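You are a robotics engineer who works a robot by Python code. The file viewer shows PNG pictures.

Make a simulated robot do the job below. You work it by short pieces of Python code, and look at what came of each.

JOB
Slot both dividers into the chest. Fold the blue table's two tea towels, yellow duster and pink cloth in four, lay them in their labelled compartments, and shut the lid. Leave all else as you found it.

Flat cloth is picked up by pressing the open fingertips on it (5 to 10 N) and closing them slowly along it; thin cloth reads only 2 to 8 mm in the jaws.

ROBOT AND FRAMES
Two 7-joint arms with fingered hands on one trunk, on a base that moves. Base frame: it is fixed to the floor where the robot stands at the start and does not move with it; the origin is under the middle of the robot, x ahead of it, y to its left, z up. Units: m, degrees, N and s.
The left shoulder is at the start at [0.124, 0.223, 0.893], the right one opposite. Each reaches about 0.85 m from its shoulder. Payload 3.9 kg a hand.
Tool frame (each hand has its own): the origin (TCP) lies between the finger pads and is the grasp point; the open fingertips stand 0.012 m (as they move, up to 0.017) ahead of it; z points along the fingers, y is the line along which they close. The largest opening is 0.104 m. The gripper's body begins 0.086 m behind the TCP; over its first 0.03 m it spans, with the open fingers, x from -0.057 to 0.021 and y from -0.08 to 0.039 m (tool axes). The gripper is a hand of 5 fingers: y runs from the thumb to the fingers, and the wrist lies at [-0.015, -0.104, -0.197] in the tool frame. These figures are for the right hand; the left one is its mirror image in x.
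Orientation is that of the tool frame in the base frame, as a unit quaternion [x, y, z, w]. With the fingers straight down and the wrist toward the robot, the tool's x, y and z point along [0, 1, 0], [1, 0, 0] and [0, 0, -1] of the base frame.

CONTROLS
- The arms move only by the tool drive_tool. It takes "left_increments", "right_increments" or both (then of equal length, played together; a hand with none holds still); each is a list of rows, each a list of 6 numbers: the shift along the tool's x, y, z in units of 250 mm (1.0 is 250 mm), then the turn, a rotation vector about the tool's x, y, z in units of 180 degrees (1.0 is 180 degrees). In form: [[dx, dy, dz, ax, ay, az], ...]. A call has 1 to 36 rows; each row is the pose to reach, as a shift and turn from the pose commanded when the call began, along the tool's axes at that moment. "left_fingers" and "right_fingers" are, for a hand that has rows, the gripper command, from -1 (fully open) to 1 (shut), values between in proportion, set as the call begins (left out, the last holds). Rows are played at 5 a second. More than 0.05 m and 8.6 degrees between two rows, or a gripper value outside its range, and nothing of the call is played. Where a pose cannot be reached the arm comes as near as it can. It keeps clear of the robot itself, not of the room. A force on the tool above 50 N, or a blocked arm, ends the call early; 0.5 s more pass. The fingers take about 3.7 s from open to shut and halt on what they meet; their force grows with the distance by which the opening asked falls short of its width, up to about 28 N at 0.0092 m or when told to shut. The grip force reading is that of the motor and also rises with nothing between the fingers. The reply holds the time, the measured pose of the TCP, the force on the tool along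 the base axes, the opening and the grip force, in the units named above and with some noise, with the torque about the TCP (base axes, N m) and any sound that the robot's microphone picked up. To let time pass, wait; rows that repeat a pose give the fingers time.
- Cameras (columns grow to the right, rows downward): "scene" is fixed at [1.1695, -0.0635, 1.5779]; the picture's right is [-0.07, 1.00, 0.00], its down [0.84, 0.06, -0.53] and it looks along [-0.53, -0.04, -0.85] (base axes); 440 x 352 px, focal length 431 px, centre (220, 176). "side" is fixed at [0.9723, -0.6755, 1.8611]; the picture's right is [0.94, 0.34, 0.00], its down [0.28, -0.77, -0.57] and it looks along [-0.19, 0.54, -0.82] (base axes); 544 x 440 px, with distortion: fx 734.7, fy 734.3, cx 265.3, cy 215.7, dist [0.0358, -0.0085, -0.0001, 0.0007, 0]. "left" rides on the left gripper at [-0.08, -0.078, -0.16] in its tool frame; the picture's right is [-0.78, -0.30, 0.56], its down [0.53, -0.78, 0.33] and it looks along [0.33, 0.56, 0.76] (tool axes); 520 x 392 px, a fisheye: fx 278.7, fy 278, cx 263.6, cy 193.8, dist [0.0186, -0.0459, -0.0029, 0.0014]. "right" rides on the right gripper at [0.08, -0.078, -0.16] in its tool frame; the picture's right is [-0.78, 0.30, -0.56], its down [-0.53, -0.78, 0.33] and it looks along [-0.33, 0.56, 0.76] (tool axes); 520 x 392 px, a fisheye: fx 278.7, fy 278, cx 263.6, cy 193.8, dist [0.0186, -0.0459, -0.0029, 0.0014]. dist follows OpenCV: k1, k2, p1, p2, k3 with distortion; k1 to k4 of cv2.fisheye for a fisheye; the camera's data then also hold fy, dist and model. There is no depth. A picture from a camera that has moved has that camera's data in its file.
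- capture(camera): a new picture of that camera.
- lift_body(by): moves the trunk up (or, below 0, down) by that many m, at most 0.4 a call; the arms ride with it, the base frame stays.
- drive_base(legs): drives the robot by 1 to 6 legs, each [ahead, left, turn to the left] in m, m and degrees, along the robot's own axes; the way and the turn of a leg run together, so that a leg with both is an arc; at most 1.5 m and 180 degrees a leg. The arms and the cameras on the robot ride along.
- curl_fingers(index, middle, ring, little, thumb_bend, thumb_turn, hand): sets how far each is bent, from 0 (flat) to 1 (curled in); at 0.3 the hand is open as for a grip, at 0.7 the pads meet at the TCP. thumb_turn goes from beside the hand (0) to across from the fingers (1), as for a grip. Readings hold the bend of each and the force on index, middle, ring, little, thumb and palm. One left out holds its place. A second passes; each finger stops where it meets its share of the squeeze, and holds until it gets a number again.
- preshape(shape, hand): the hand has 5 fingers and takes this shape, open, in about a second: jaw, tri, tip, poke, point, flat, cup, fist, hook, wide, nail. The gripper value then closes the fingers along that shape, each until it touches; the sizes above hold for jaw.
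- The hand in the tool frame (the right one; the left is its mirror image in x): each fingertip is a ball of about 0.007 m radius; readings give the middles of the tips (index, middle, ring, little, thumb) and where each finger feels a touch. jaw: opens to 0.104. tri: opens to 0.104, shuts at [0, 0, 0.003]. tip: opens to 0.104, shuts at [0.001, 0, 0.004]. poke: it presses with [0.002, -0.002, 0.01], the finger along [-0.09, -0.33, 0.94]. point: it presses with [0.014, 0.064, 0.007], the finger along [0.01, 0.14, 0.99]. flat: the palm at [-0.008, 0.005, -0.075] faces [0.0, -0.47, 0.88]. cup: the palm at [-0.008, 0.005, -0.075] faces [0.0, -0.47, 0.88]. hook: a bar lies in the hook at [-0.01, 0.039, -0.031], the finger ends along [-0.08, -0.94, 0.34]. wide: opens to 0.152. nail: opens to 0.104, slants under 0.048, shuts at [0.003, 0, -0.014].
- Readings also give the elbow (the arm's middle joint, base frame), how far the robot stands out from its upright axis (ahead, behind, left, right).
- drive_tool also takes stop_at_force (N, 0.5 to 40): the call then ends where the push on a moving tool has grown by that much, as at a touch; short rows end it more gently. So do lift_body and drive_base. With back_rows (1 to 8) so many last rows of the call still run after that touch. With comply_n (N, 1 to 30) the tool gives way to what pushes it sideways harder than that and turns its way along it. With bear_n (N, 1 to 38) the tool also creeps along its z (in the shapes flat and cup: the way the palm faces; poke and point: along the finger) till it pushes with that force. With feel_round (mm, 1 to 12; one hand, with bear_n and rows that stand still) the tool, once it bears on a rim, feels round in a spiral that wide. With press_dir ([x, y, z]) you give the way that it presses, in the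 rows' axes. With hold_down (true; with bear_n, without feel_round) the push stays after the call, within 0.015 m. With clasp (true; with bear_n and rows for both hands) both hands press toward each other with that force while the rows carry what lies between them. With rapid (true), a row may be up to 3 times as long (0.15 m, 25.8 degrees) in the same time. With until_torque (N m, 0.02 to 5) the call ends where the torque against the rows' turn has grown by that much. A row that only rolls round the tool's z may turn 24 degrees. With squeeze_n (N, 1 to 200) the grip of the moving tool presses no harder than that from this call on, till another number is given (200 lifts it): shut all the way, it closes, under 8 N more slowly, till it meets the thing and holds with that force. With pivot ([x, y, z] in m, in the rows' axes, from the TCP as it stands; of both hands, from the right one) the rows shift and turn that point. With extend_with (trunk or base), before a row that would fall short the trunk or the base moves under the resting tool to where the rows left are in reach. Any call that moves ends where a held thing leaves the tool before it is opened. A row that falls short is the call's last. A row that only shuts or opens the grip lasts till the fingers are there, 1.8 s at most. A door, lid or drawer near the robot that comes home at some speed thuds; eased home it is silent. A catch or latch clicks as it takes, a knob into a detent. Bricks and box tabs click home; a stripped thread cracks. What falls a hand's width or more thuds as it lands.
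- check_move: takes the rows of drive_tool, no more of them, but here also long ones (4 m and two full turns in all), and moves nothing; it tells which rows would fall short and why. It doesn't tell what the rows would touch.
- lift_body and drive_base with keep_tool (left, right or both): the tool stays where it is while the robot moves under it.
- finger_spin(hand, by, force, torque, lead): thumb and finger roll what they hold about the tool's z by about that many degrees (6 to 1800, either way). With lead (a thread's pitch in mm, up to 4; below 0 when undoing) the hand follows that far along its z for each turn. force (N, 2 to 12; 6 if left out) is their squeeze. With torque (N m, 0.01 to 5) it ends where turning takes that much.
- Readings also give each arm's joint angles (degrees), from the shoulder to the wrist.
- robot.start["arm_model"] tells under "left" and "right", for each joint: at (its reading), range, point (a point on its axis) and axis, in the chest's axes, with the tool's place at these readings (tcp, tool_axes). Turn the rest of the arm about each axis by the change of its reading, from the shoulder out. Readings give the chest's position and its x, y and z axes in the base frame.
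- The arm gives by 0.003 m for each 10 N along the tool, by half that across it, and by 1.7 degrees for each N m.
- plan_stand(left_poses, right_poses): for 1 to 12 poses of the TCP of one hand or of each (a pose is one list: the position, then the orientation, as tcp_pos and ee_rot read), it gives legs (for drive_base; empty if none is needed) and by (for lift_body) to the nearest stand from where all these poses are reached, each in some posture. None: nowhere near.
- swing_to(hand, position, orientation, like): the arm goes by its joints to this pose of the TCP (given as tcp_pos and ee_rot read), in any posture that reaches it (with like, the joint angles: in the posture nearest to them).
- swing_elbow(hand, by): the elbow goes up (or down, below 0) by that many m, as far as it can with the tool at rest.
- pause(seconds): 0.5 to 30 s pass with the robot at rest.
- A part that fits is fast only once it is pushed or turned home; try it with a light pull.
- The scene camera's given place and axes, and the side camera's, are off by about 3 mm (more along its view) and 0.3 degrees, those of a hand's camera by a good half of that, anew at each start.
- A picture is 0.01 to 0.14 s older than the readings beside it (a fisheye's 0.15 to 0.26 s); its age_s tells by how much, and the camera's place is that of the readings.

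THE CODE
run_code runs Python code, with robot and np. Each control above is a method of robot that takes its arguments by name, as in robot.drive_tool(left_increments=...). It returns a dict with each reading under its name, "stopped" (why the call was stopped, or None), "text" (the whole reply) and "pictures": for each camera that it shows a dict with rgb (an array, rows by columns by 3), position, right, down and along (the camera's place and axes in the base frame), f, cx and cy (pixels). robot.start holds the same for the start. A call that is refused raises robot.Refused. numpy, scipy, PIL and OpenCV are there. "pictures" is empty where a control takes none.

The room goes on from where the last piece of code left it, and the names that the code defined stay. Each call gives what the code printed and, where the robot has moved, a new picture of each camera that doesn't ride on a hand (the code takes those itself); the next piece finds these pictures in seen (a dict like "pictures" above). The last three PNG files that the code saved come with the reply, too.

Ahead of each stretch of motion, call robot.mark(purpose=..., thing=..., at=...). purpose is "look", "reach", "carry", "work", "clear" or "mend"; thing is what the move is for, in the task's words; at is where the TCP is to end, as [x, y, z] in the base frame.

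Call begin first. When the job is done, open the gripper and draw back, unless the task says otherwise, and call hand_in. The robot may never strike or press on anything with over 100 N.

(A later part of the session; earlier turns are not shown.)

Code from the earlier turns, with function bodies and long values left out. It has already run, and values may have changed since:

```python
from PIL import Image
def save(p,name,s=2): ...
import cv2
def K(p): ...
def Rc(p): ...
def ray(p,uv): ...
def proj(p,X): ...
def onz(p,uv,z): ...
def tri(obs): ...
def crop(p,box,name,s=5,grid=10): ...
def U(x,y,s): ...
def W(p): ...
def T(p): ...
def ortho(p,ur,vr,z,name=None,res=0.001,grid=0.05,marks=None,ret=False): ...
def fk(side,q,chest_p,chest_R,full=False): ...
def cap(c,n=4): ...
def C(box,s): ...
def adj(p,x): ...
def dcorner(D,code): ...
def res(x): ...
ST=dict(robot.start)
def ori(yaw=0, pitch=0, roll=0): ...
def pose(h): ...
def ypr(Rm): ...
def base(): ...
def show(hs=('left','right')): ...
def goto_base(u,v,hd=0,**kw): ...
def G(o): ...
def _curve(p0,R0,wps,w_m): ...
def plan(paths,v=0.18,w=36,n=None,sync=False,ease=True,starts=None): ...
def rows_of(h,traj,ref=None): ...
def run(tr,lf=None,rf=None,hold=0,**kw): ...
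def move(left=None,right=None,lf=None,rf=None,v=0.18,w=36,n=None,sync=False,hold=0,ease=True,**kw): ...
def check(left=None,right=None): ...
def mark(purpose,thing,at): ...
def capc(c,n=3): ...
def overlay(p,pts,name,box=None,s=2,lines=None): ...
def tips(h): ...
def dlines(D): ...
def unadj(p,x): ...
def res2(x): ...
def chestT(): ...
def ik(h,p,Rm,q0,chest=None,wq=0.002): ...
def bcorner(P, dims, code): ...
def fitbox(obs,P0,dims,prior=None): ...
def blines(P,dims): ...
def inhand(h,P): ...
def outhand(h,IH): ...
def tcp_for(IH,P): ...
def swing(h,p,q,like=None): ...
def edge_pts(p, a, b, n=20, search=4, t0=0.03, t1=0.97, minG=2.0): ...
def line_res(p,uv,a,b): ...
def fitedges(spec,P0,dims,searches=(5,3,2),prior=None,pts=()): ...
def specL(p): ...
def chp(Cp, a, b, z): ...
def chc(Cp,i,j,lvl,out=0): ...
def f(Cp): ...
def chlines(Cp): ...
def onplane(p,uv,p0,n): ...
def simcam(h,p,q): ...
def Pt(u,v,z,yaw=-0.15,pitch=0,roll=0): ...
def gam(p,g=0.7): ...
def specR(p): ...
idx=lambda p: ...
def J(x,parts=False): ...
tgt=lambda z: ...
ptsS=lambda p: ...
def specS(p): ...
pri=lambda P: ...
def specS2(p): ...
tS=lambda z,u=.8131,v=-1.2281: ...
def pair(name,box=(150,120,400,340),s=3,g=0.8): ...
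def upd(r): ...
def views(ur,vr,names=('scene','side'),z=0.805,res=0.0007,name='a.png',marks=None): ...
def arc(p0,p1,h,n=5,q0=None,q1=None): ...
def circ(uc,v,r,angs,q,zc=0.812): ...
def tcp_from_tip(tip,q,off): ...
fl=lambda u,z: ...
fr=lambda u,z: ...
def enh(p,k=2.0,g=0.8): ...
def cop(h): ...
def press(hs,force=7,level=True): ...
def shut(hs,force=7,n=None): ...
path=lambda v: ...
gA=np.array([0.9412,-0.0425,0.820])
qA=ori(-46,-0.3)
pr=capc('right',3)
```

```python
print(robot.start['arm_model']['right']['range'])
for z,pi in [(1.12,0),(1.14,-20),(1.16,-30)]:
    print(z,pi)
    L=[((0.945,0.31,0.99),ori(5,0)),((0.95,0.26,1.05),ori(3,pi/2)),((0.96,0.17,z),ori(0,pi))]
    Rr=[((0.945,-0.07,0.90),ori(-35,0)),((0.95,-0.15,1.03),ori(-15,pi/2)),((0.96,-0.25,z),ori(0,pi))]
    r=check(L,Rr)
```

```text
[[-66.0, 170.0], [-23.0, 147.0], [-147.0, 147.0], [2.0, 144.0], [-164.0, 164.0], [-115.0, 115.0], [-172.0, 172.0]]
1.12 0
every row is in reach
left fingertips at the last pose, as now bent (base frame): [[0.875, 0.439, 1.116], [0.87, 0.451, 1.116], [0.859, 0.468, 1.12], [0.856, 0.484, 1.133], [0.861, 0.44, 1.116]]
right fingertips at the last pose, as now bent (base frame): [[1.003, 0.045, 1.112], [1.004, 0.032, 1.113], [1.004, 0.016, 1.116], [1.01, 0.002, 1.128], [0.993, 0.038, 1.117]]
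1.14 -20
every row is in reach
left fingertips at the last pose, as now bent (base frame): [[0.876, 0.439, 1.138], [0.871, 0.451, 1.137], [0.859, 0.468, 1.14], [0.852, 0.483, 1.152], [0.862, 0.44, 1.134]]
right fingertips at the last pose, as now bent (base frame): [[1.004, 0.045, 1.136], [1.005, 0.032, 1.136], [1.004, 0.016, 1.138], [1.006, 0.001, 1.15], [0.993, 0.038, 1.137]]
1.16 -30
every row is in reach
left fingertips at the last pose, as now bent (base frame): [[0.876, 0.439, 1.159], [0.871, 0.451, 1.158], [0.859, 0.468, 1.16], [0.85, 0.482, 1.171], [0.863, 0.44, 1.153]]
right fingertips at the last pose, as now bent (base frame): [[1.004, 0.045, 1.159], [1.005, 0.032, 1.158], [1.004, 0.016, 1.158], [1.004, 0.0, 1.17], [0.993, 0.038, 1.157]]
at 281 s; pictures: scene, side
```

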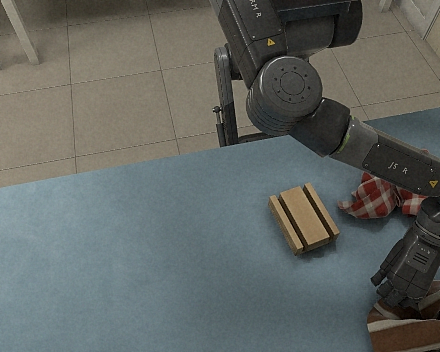

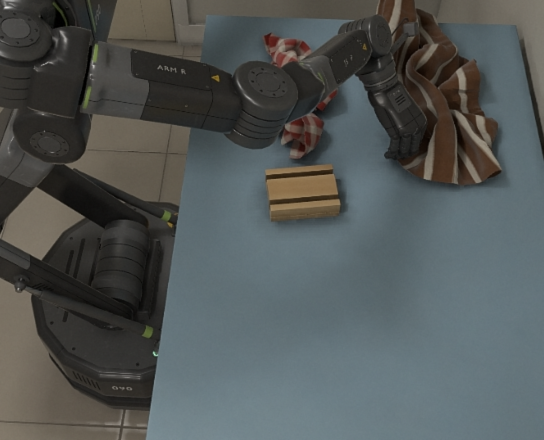

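```python
L=[((0.945,0.315,0.99),ori(5,0)),((0.95,0.255,1.05),ori(3,-10)),((0.96,0.165,1.14),ori(0,-20))]
Rr=[((0.945,-0.07,0.90),ori(-35,0)),((0.95,-0.145,1.03),ori(-15,-10)),((0.96,-0.245,1.14),ori(0,-20))]
mark('carry','brown tea towel',(0.96,-0.245,1.14))
r=move(L,Rr,v=0.16,sync=True,hold=3)
show()
ps=capc('side',3); pl=capc('left',2); pr=capc('right',2); pc=capc('scene',2)
save(gam(ps,.8),'a.png',2)
Image.fromarray(np.hstack([np.asarray(gam(pl,.8)['rgb']).astype(np.uint8),np.asarray(gam(pr,.8)['rgb']).astype(np.uint8)])).resize((1560,588),Image.LANCZOS).save('b.png')
```

```text
t 285.5 stopped: None | base [ 0.3705 -0.0413 -0.5   ] chest [ 0.3472 -0.0389  1.2097] [-0.325, 0.067]
  left [0.9599 0.1647 1.1408] ypr [  0.3 -20.   -0.2] F [-0.3 -0.1  0.1] M [-0.    0.02  0.01] open 0.0 ff [0.0, 0.0, 0.0, 0.0, 0.0, 0.0] 
     q [105.9, 49.7, -94.5, 105.6, 50.4, -64.9, 66.9] elb [0.6082 0.4195 1.267 ]
  right [ 0.9607 -0.2455  1.1359] ypr [ -0.5 -19.4   0.2] F [-1.4 -0.3 -0.4] M [ 0.03 -0.14  0.02] open 0.0 ff [0.0, 0.0, 0.0, 0.0, 0.1, 0.1] 
     q [98.8, 48.6, -85.9, 104.3, 49.0, -67.9, 63.0] elb [ 0.6116 -0.4965  1.242 ]
at 286 s; pictures: scene, side, a.png, b.png
```

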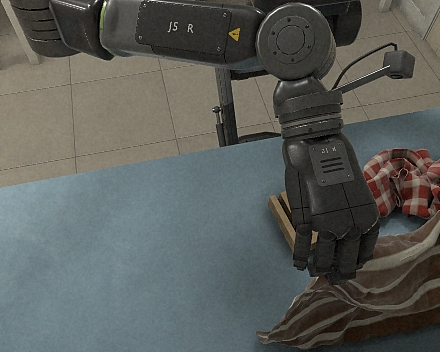

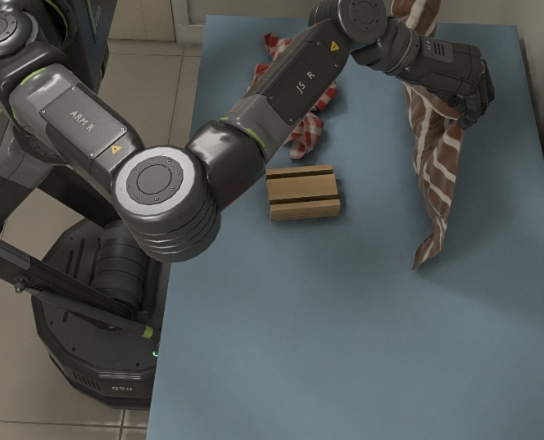

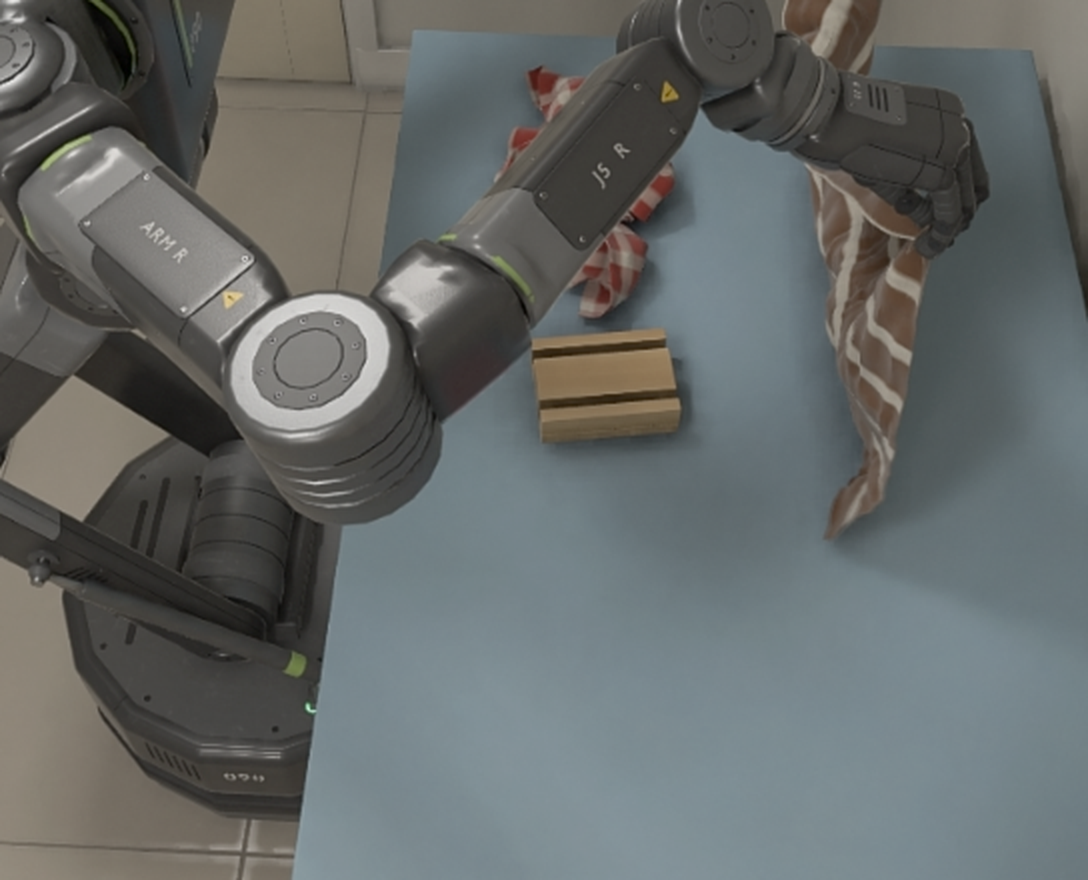

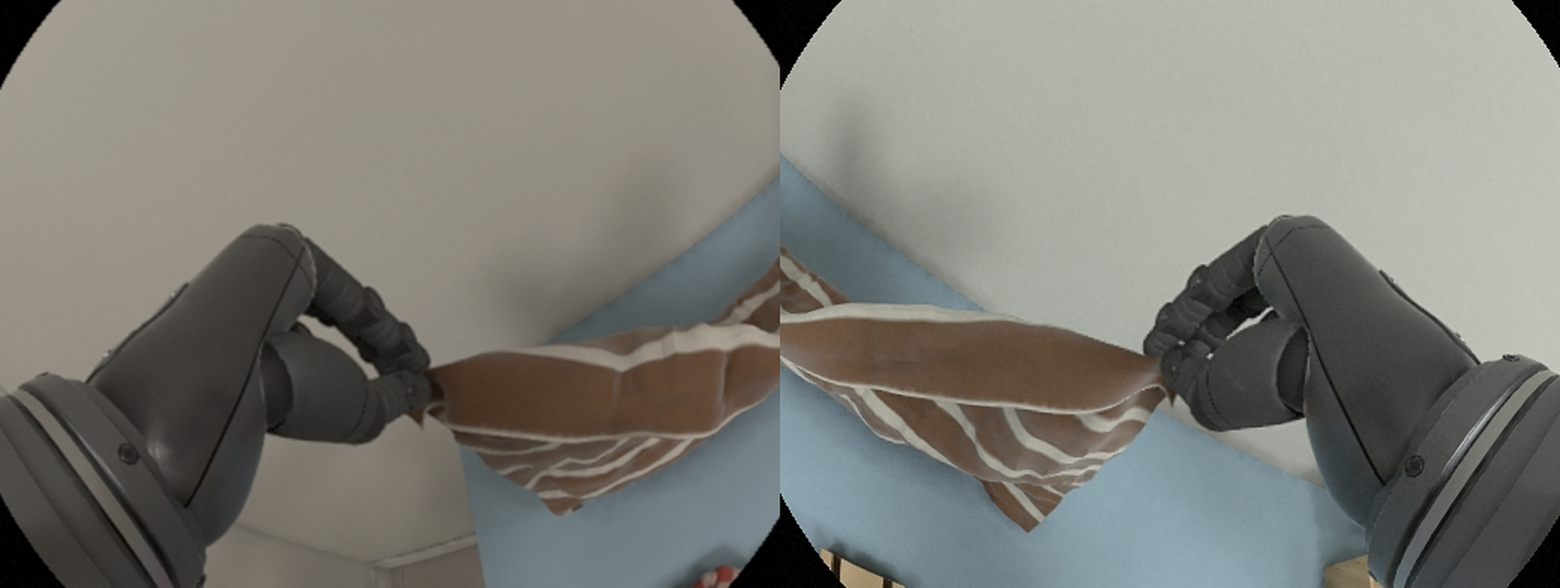

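```python
X,e=tri([(ps,U(830,540,2)),(pr,U(1028-780,532,1.5)),(pc,(257,343))]); print('bottom right',T(X),e)
# vertical plane view at u=0.96
def vplane(p,u,vr,zr,res=0.001):
    zs=np.arange(zr[1],zr[0],-res); vs=np.arange(vr[1],vr[0],-res)
    ZZ,VV=np.meshgrid(zs,vs,indexing='ij')
    uv=proj(p,W(np.stack([np.full_like(ZZ,u),VV,ZZ],-1))).astype(np.float32)
    im=cv2.remap(np.asarray(p['rgb']).astype(np.uint8),uv[...,0],uv[...,1],cv2.INTER_CUBIC)
    for z in np.arange(np.ceil(zr[0]/.05)*.05,zr[1],.05):
        y=int((zr[1]-z)/res); cv2.line(im,(0,y),(12,y),(255,255,0),1); cv2.putText(im,'%.2f'%z,(14,y+4),0,0.4,(255,255,0),1)
    for v in np.arange(np.ceil(vr[0]/.05)*.05,vr[1],.05):
        x=int((vr[1]-v)/res); cv2.line(im,(x,0),(x,12),(255,255,0),1); cv2.putText(im,'%.2f'%v,(x-16,24),0,0.36,(255,255,0),1)
    return im
Image.fromarray(np.hstack([vplane(gam(p,.8),0.96,(-0.35,0.27),(0.75,1.2)) for p in (pl,pr)])).save('a.png')
save(gam(pl,.8),'b.png',2); save(gam(pr,.8),'c.png',2)
```

```text
bottom right [ 0.9552 -0.3071  0.8047] [array([2. , 2.8]), array([-0.8, -2.8]), array([-0.3, -5. ])]
at 286 s; pictures: a.png, b.png, c.png
```

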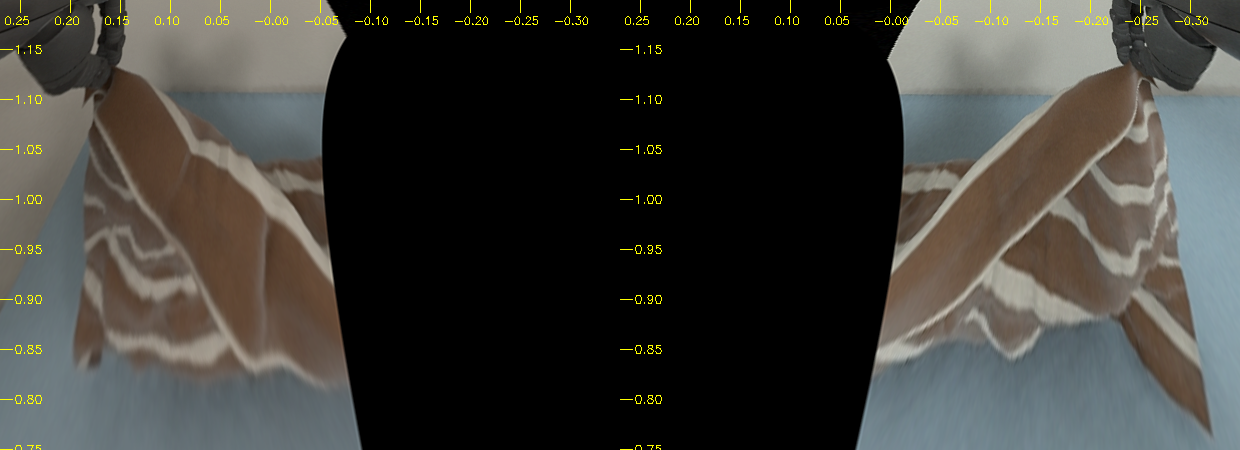

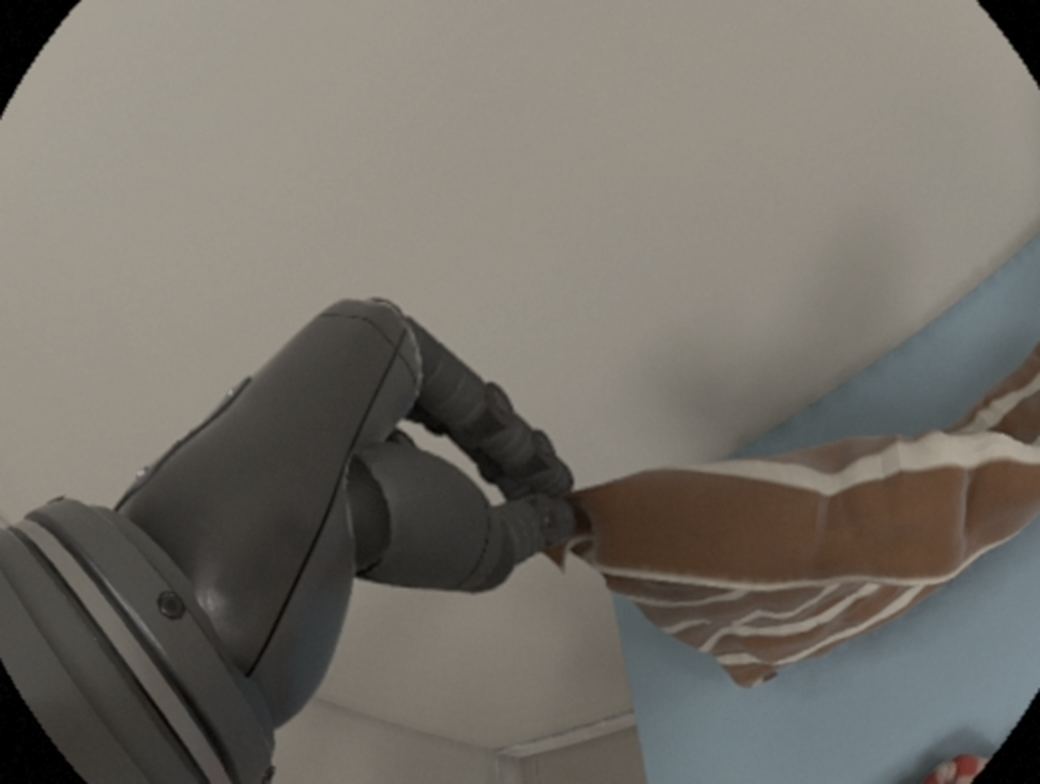

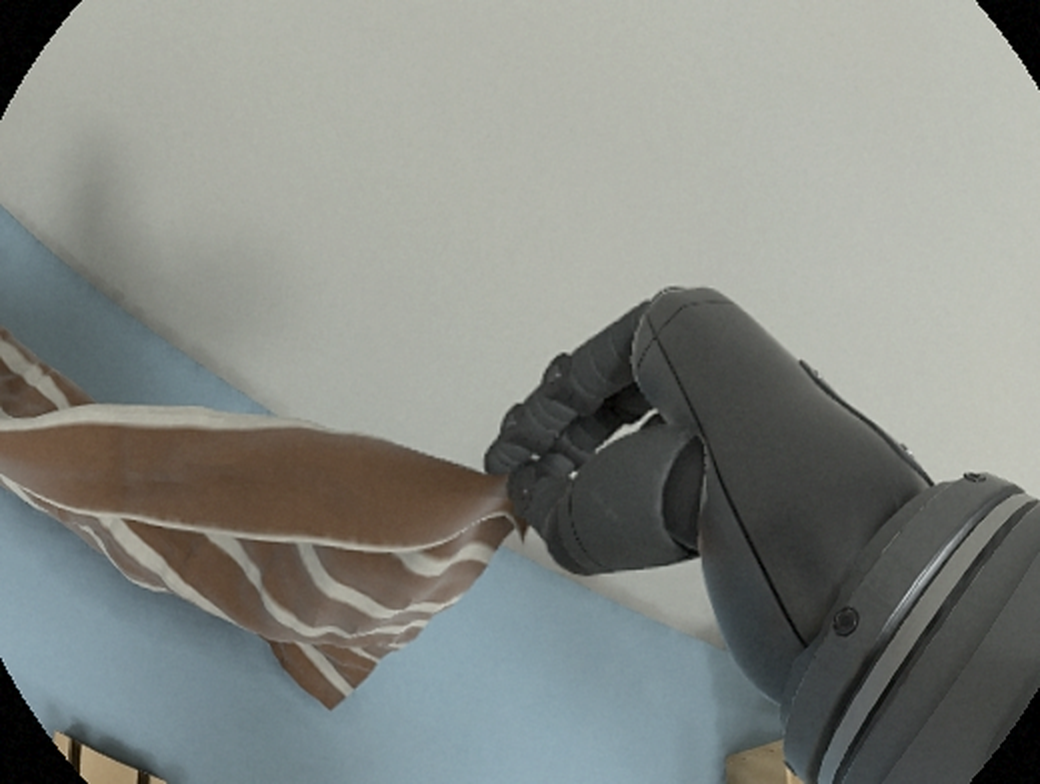

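```python
hl=np.array([(600,567),(660,573),(720,579),(800,585),(870,583),(930,581),(962,568),(990,545),(1035,522)])
hr=np.array([(500,514),(470,528),(430,547),(380,550),(300,542),(220,530),(150,518),(100,513),(65,515),(30,500),(3,478)])
def dens(P,n=30):
    return np.vstack([np.linspace(P[i],P[i+1],n,endpoint=False) for i in range(len(P)-1)])
Hr=dens(hr)
for a in hl:
    best=None
    for b in Hr:
        X,e=tri([(pl,U(*a,2)),(pr,U(*b,2))]); ee=np.abs(e).sum()
        if best is None or ee<best[0]: best=(ee,T(X),b)
    print(a,best)
```

```text
[600 567] (np.float64(32427.199999999997), array([ 0.6525, -0.1704,  1.6078]), array([ 77.8333, 514.2667]))
[660 573] (np.float64(276.6), array([0.9353, 0.0537, 1.0267]), array([  3.9   , 478.7333]))
[720 579] (np.float64(100.1), array([1.0623, 0.1478, 0.7077]), array([  3.9   , 478.7333]))
[800 585] (np.float64(0.1), array([ 27.2195,   6.3484, -58.7793]), array([159.3333, 519.6   ]))
[870 583] (np.float64(0.2), array([1.2204, 0.0672, 0.2211]), array([ 94.1667, 513.3333]))
[930 581] (np.float64(0.0), array([1.0022, 0.0207, 0.7188]), array([ 32.3333, 501.    ]))
[962 568] (np.float64(2.9), array([0.9582, 0.0089, 0.8466]), array([  3.9   , 478.7333]))
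[990 545] (np.float64(1.7999999999999998), array([ 0.9465, -0.0091,  0.8875]), array([  4.8   , 479.4667]))
[1035  522] (np.float64(9.2), array([ 0.9275, -0.0301,  0.9377]), array([  4.8   , 479.4667]))
at 286 s; pictures: none, as the robot has not moved
```

```python
crop(gam(pc,.8),(240,160,440,352),'a.png',5)
Image.fromarray(np.hstack([vplane(gam(p,.8),0.95,(-0.35,0.27),(0.75,1.2)) for p in (pc,)])).resize((1240,900)).save('b.png')
print(T(np.array(pc['position'])),T(np.array(ps['position'])))
crop(gam(ps,.8),(370,0,510,280),'c.png',4)
```

```text
[ 1.0958 -0.403   1.5694] [ 0.732  -0.9283  1.8575]
at 286 s; pictures: a.png, b.png, c.png
```

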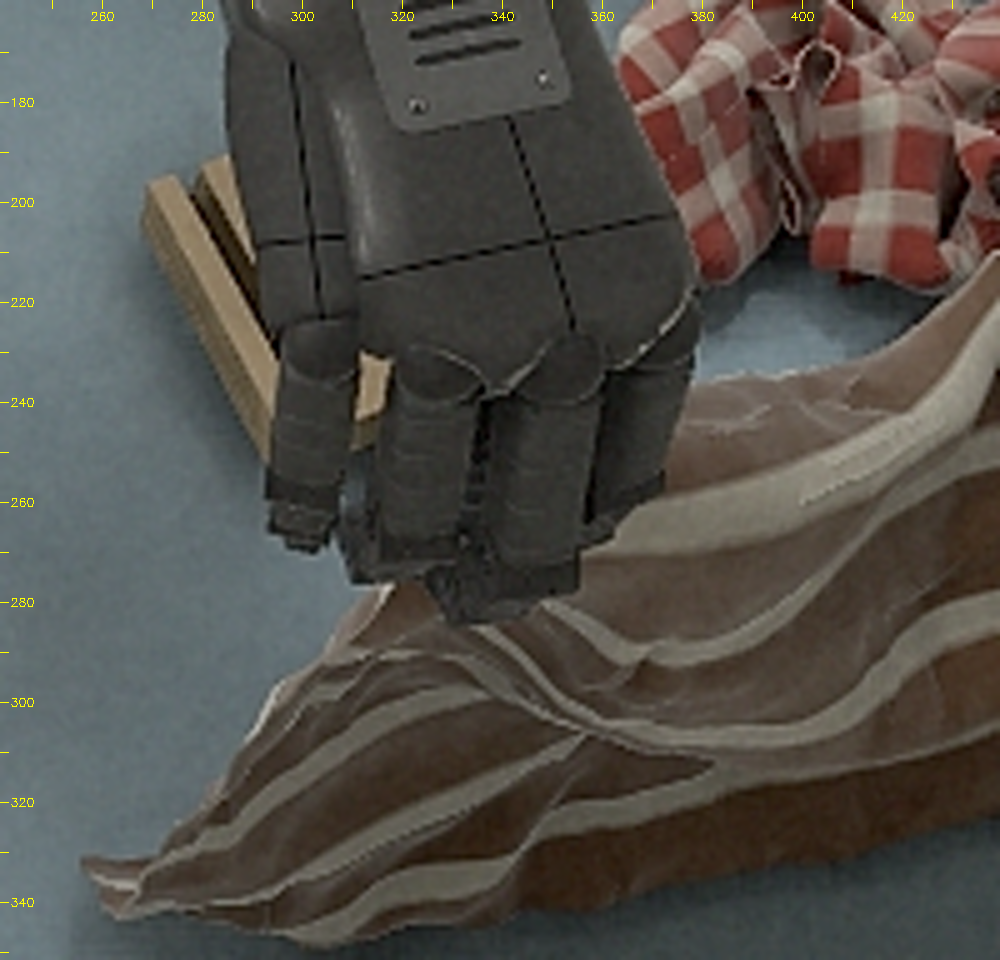

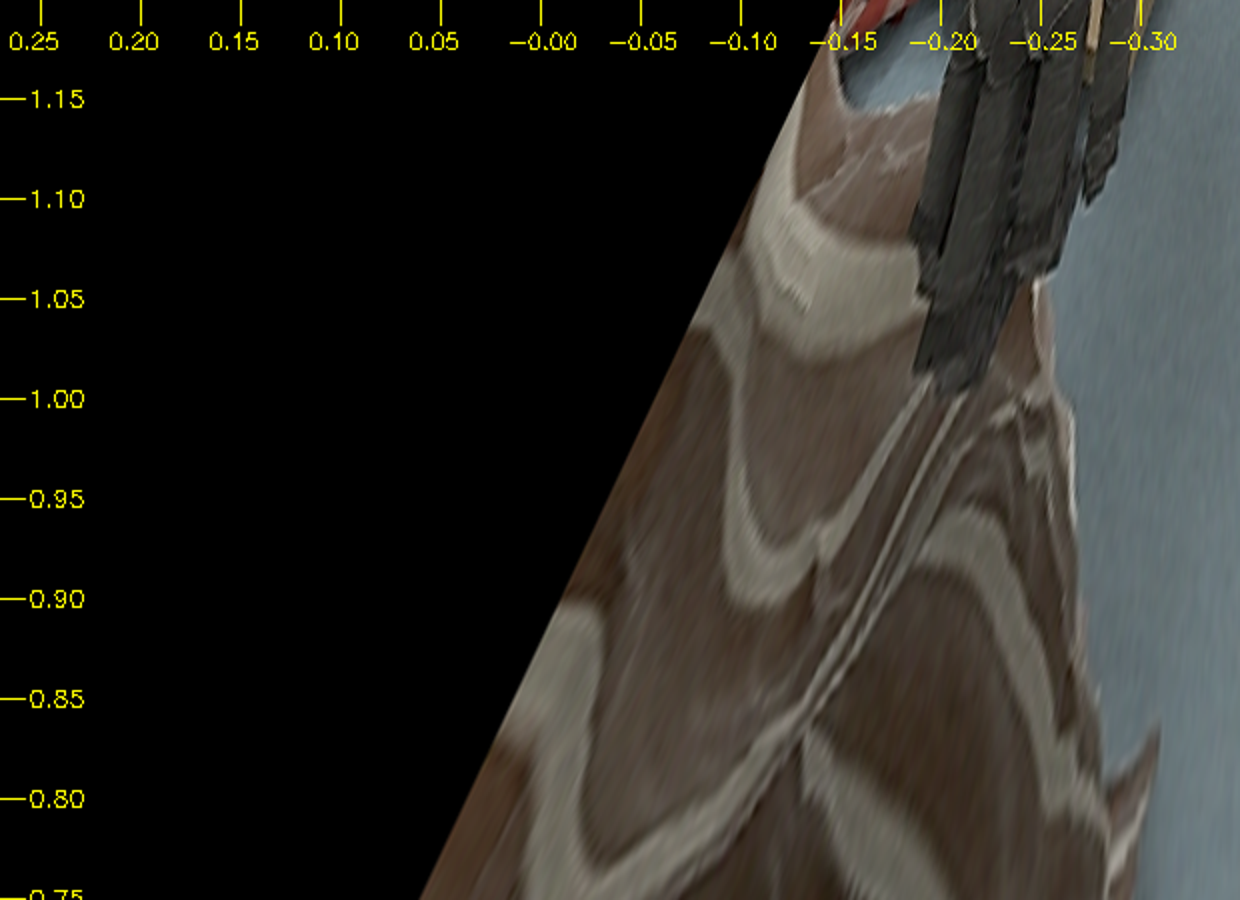

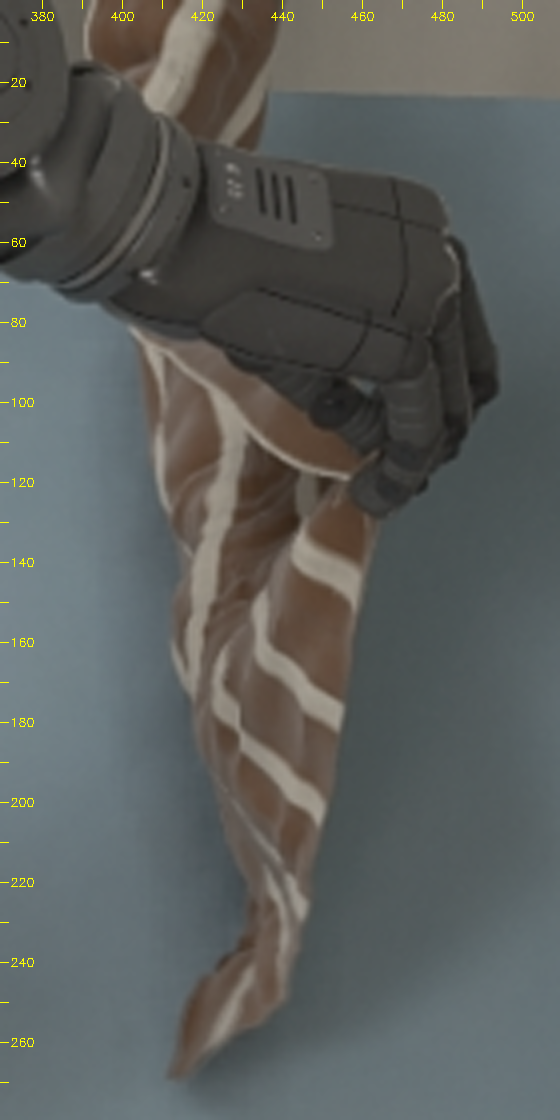

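```python
F0={h:T(ST[h+'_contact_force']) for h in ('left','right')}
mark('work','brown tea towel',(0.96,-0.27,1.165))
r=move([((0.96,0.19,1.165),ori(0,-20))],[((0.96,-0.27,1.165),ori(0,-20))],n=5,hold=3,stop_at_force=2.5)
show()
ps=capc('side',3); pl=capc('left',2); pr=capc('right',2); pc=capc('scene',2)
def both(pl,pr,name,s=1.5):
    Image.fromarray(np.hstack([np.asarray(gam(pl,.8)['rgb']).astype(np.uint8),np.asarray(gam(pr,.8)['rgb']).astype(np.uint8)])).resize((int(1040*s),int(392*s)),Image.LANCZOS).save(name)
both(pl,pr,'b.png'); crop(gam(ps,.8),(370,0,510,300),'c.png',3)
```

```text
t 288.8 stopped: None | base [ 0.3705 -0.0413 -0.5   ] chest [ 0.3471 -0.0389  1.2103] [-0.325, 0.067]
  left [0.9598 0.1904 1.1648] ypr [ -0.1 -20.   -0.1] F [-0.4 -0.3  0.1] M [0.03 0.02 0.02] open 0.0 ff [0.0, 0.2, 0.1, 0.0, 0.1, 0.0] 
     q [108.7, 52.8, -94.1, 104.1, 55.3, -63.4, 60.9] elb [0.5931 0.4315 1.274 ]
  right [ 0.9608 -0.2702  1.1651] ypr [  0.1 -20.1  -0.2] F [-1.  -0.5 -0.4] M [ 0.05 -0.1   0.05] open 0.0 ff [0.0, 0.0, 0.1, 0.1, 0.0, 0.1] 
     q [100.9, 51.4, -83.9, 103.2, 52.8, -67.3, 57.3] elb [ 0.5976 -0.5079  1.25  ]
at 289 s; pictures: scene, side, b.png, c.png
```

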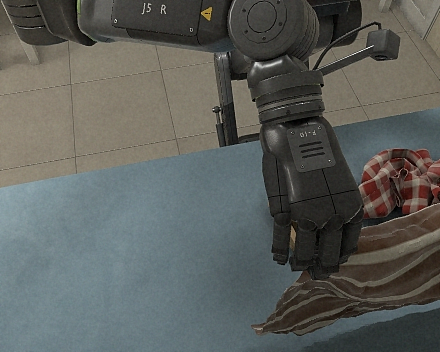

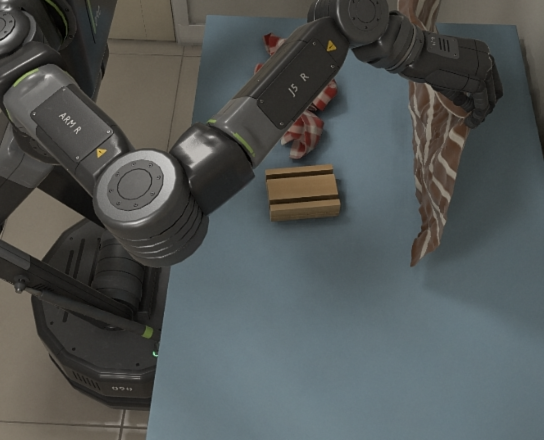

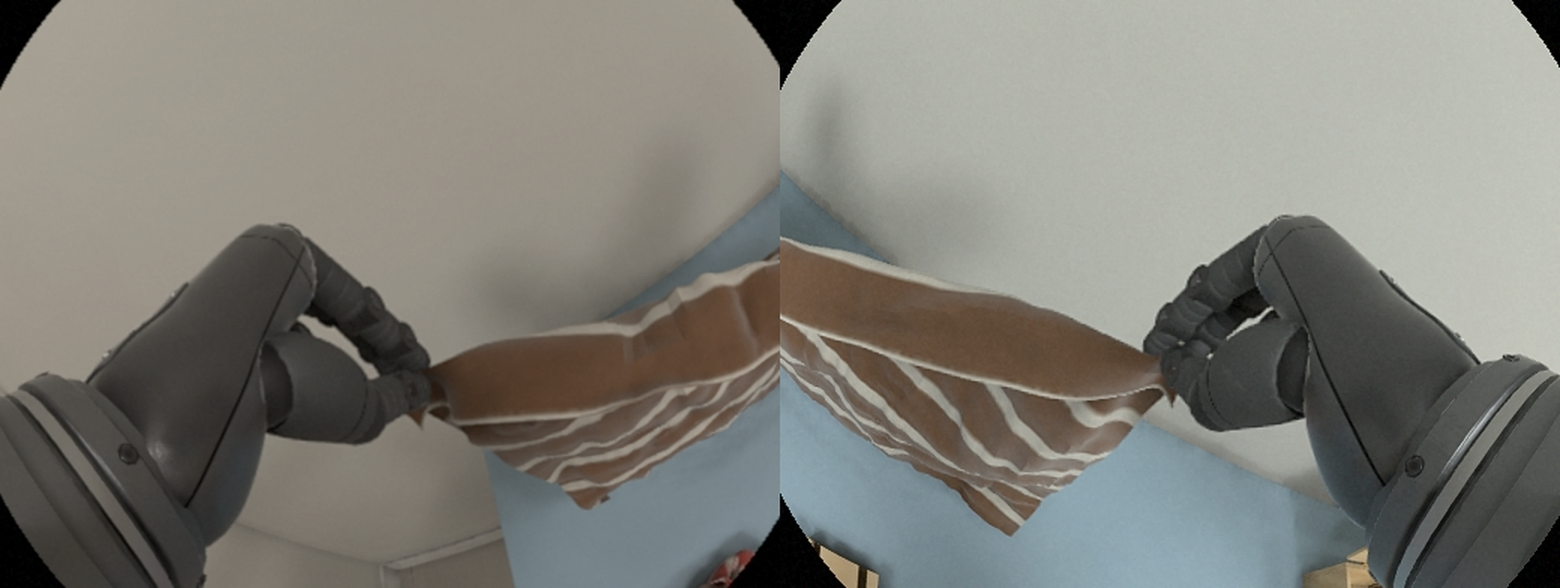

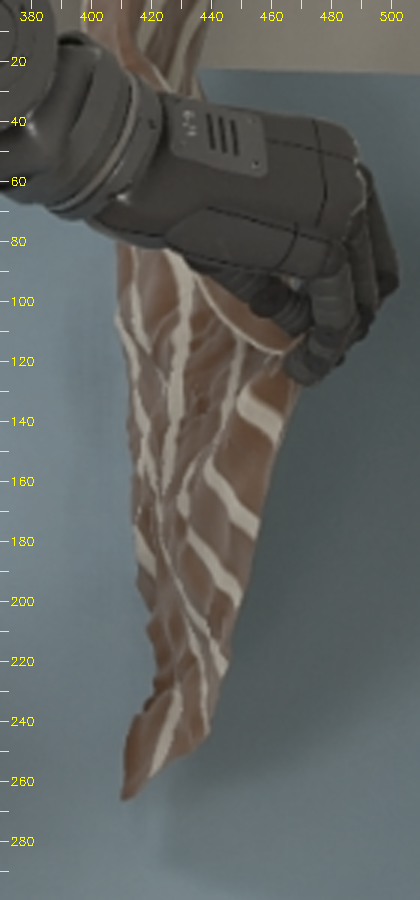

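```python
pL=pose('left')[0]; pR=pose('right')[0]
ims=[]
for p in (pl,pr,pc):
    im=cv2.resize(np.asarray(gam(p,.8)['rgb']).astype(np.uint8),None,fx=1.5,fy=1.5,interpolation=cv2.INTER_CUBIC)
    for sag,col in ((0,(255,0,0)),(0.03,(0,255,0)),(0.06,(0,0,255))):
        t=np.linspace(0,1,30)[:,None]; X=pL+(pR-pL)*t; X[:,2]-=sag*4*(t*(1-t))[:,0]
        for q in proj(p,W(X)): cv2.circle(im,tuple(int(v) for v in (q+.5)*1.5),2,col,-1)
    ims.append(im)
Image.fromarray(np.hstack(ims[:2])).save('a.png'); Image.fromarray(ims[2]).save('b.png')
print(T(tri([(ps,C((370,0),3)(123,800)),(pr,U(1012-780,535,1.5)),(pc,(252,326))])[0]))
```

```text
[ 0.9409 -0.3157  0.8401]
at 289 s; pictures: a.png, b.png
```

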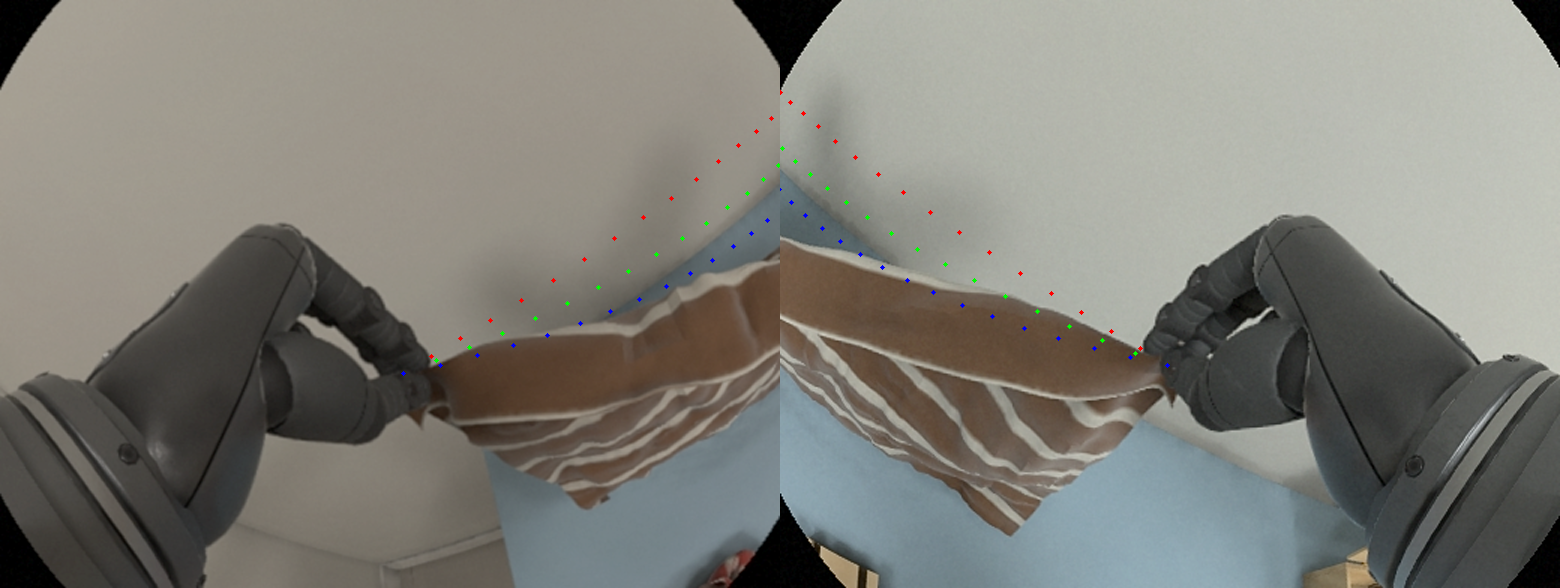

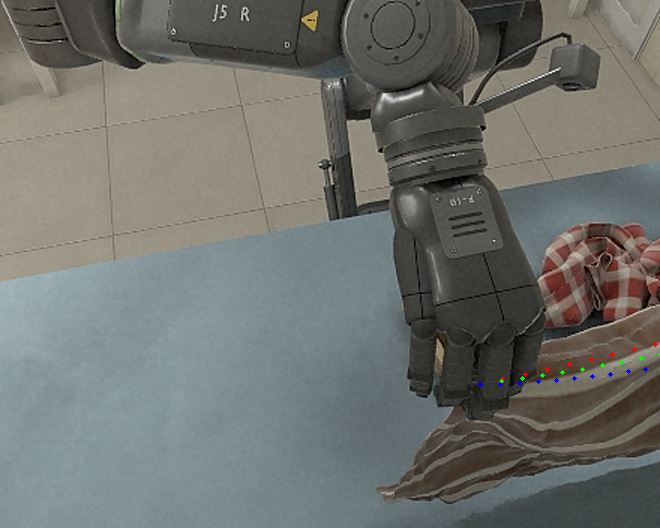

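```python
mark('carry','brown tea towel',(0.92,-0.2875,1.20))
r=move([((0.92,0.2075,1.20),ori(0,-25))],[((0.92,-0.2875,1.20),ori(0,-25))],n=5,hold=3)
show()
ps=capc('side',3); pl=capc('left',2); pr=capc('right',2); pc=capc('scene',2)
def sagview(pl,pr,name):
    pL=pose('left')[0]; pR=pose('right')[0]; ims=[]
    for p in (pl,pr):
        im=cv2.resize(np.asarray(gam(p,.8)['rgb']).astype(np.uint8),None,fx=1.5,fy=1.5,interpolation=cv2.INTER_CUBIC)
        for sag,col in ((0,(255,0,0)),(0.03,(0,255,0)),(0.06,(0,0,255))):
            t=np.linspace(0,1,30)[:,None]; X=pL+(pR-pL)*t; X[:,2]-=sag*4*(t*(1-t))[:,0]
            for q in proj(p,W(X)): cv2.circle(im,tuple(int(v) for v in (q+.5)*1.5),2,col,-1)
        ims.append(im)
    Image.fromarray(np.hstack(ims)).save(name)
sagview(pl,pr,'a.png')
crop(gam(pl,.8),(280,240,480,392),'b.png',5)
```

```text
t 290.8 stopped: None | base [ 0.3705 -0.0413 -0.5   ] chest [ 0.3466 -0.0389  1.2103] [-0.325, 0.067]
  left [0.9198 0.207  1.1996] ypr [ -0.2 -25.    0.2] F [-0.3 -0.3  0. ] M [0.02 0.06 0.02] open 0.0 ff [0.0, 0.0, 0.1, 0.1, 0.0, 0.0] 
     q [111.6, 60.1, -91.3, 114.1, 53.4, -66.4, 62.3] elb [0.5579 0.4568 1.273 ]
  right [ 0.9196 -0.288   1.2001] ypr [  0.2 -24.7  -0. ] F [-1.2 -0.3 -0.5] M [ 0.03 -0.13  0.03] open 0.0 ff [0.0, 0.0, 0.1, 0.1, 0.0, 0.0] 
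     q [103.1, 58.8, -80.8, 113.1, 52.5, -69.6, 58.7] elb [ 0.5625 -0.5338  1.252 ]
at 293 s; pictures: scene, side, a.png, b.png
```

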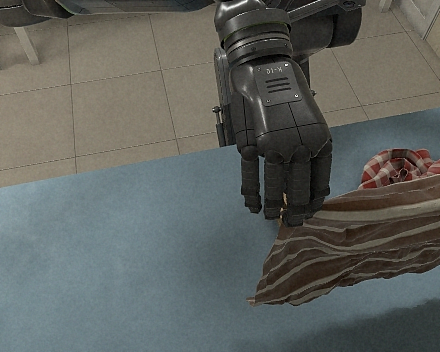

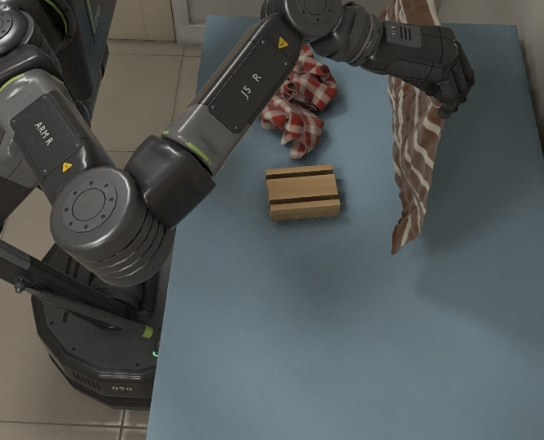

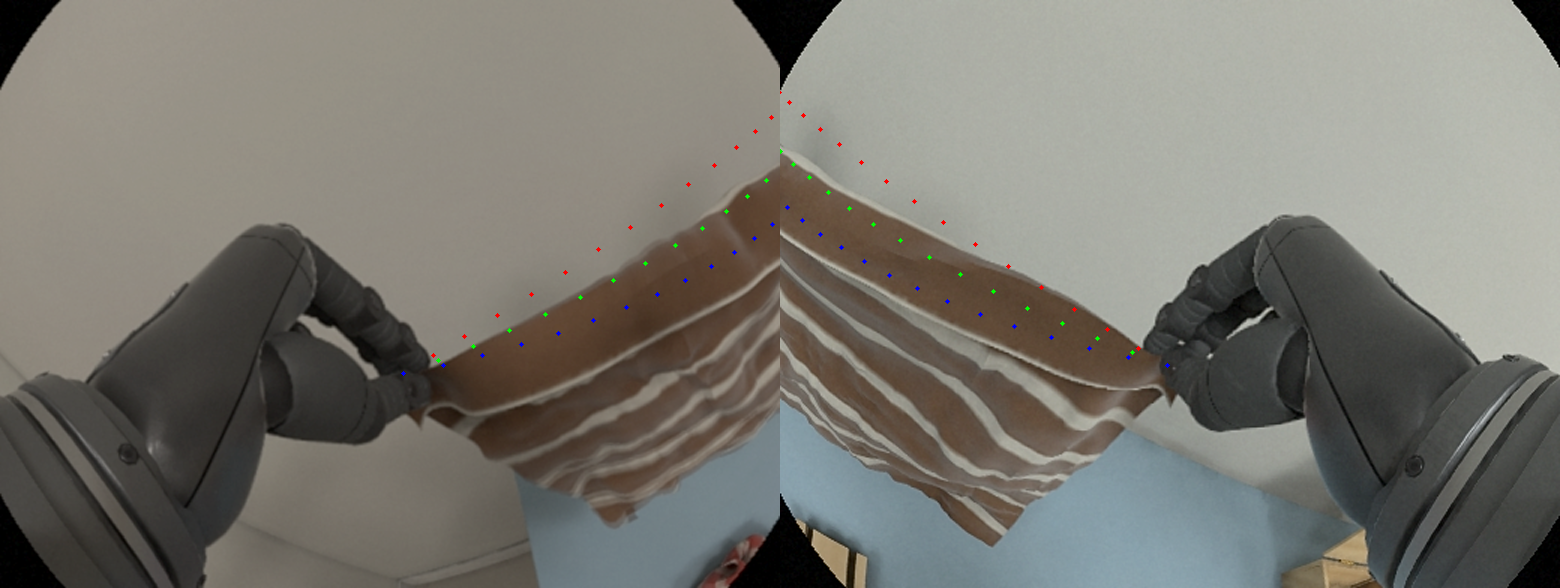

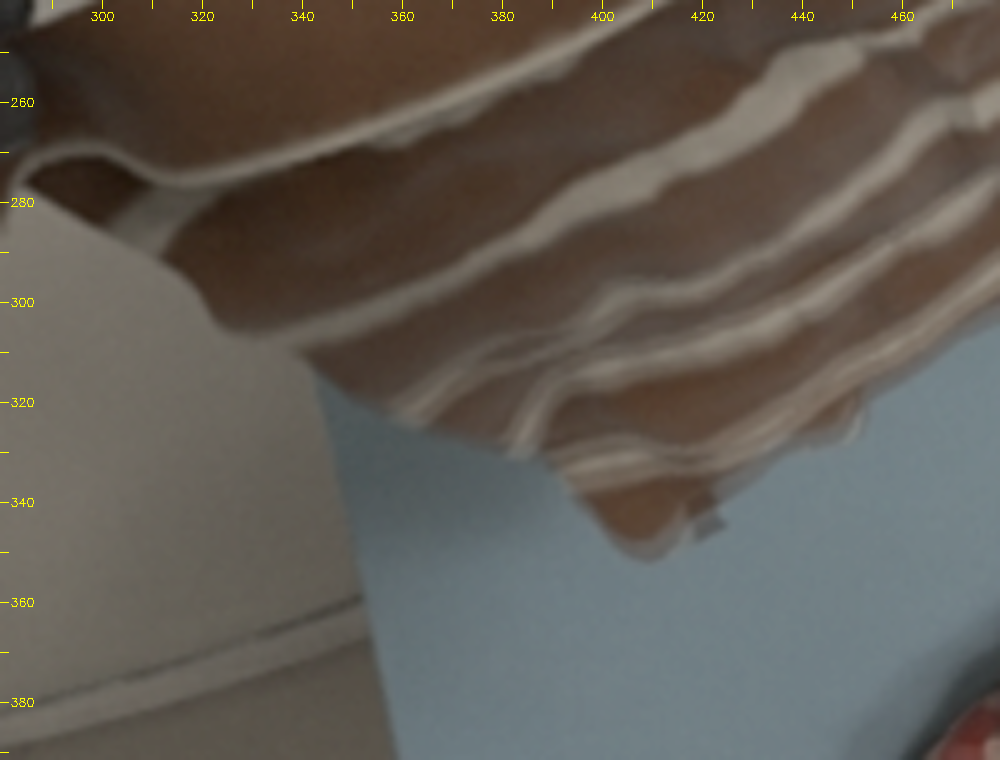

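```python
mark('carry','brown tea towel',(0.70,-0.78,1.20))
r=goto_base(0.15,-0.535,0)
show()
L=[((0.60,-0.283,1.16),ori(0,-20)),((0.66,-0.283,1.09),ori(0,-10)),((0.785,-0.283,0.99),ori(0,0)),((0.645,-0.283,0.828),ori(0,5))]
Rr=[((p[0],-0.779,p[2]),q) for p,q in L]
check(L,Rr)
pl=capc('left',2); pr=capc('right',2); both(pl,pr,'a.png')
```

```text
t 296.3 stopped: None | base [ 0.152  -0.5374  0.6   ] chest [ 0.1309 -0.5358  1.2103] [-0.325, 0.067]
  left [ 0.6999 -0.2803  1.2   ] ypr [  0.8 -25.1   0.3] F [-0.4 -0.2  0.2] M [0.01 0.07 0.  ] open 0.0 ff [0.0, 0.0, 0.0, 0.0, 0.1, 0.0] 
     q [111.6, 60.0, -91.3, 114.1, 53.4, -66.4, 62.3] elb [ 0.335  -0.0365  1.273 ]
  right [ 0.7081 -0.7753  1.2001] ypr [  1.  -24.7  -0. ] F [-1.3 -0.1 -0.4] M [ 0.03 -0.11  0.  ] open 0.0 ff [0.1, 0.0, 0.0, 0.0, 0.0, 0.0] 
     q [103.1, 58.9, -80.8, 113.1, 52.5, -69.6, 58.7] elb [ 0.3566 -1.0261  1.252 ]
every row is in reach
left fingertips at the last pose, as now bent (base frame): [[0.706, -0.087, 0.822], [0.7, -0.075, 0.823], [0.691, -0.057, 0.828], [0.689, -0.04, 0.84], [0.692, -0.085, 0.825]]
right fingertips at the last pose, as now bent (base frame): [[0.849, -0.548, 0.823], [0.858, -0.565, 0.822], [0.854, -0.582, 0.828], [0.862, -0.595, 0.84], [0.849, -0.558, 0.829]]
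at 297 s; pictures: scene, side, a.png
```

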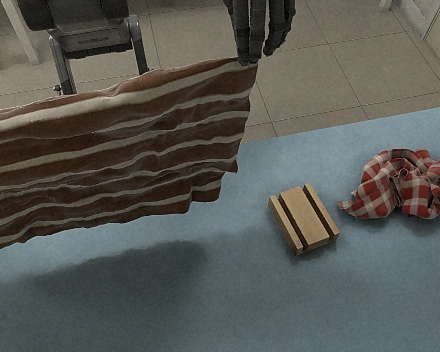

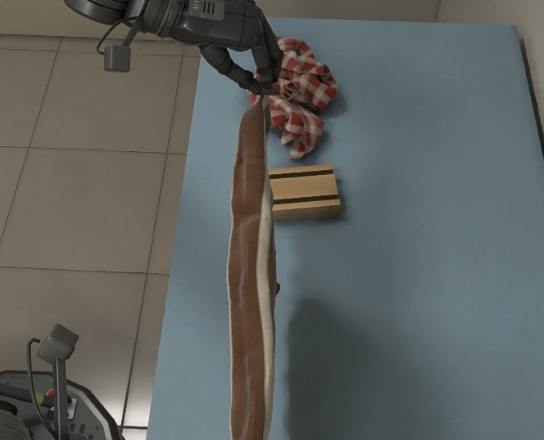

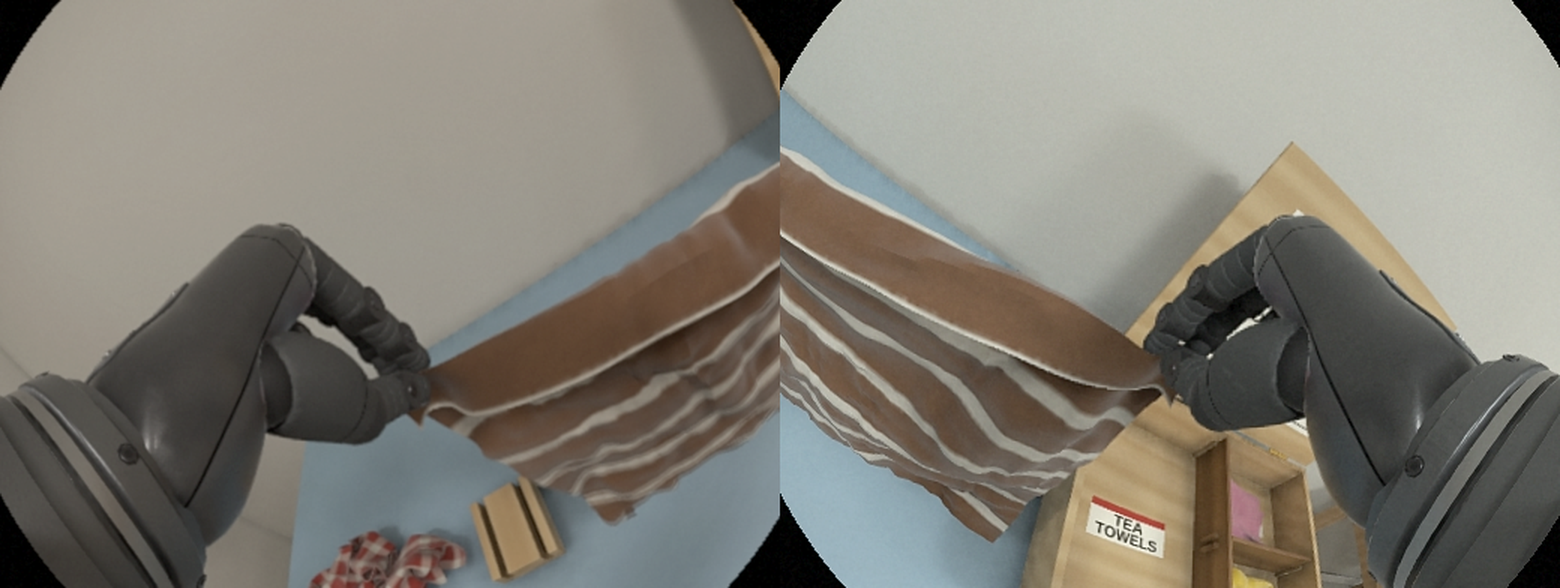

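```python
pc=capc('scene',3)
crop(gam(pc,.75),(120,40,300,230),'a.png',5)
Image.fromarray(vplane(gam(pc,.75),0.70,(-0.85,-0.2),(0.8,1.25),0.0007)).save('b.png')
```

```text
at 297 s; pictures: a.png, b.png
```

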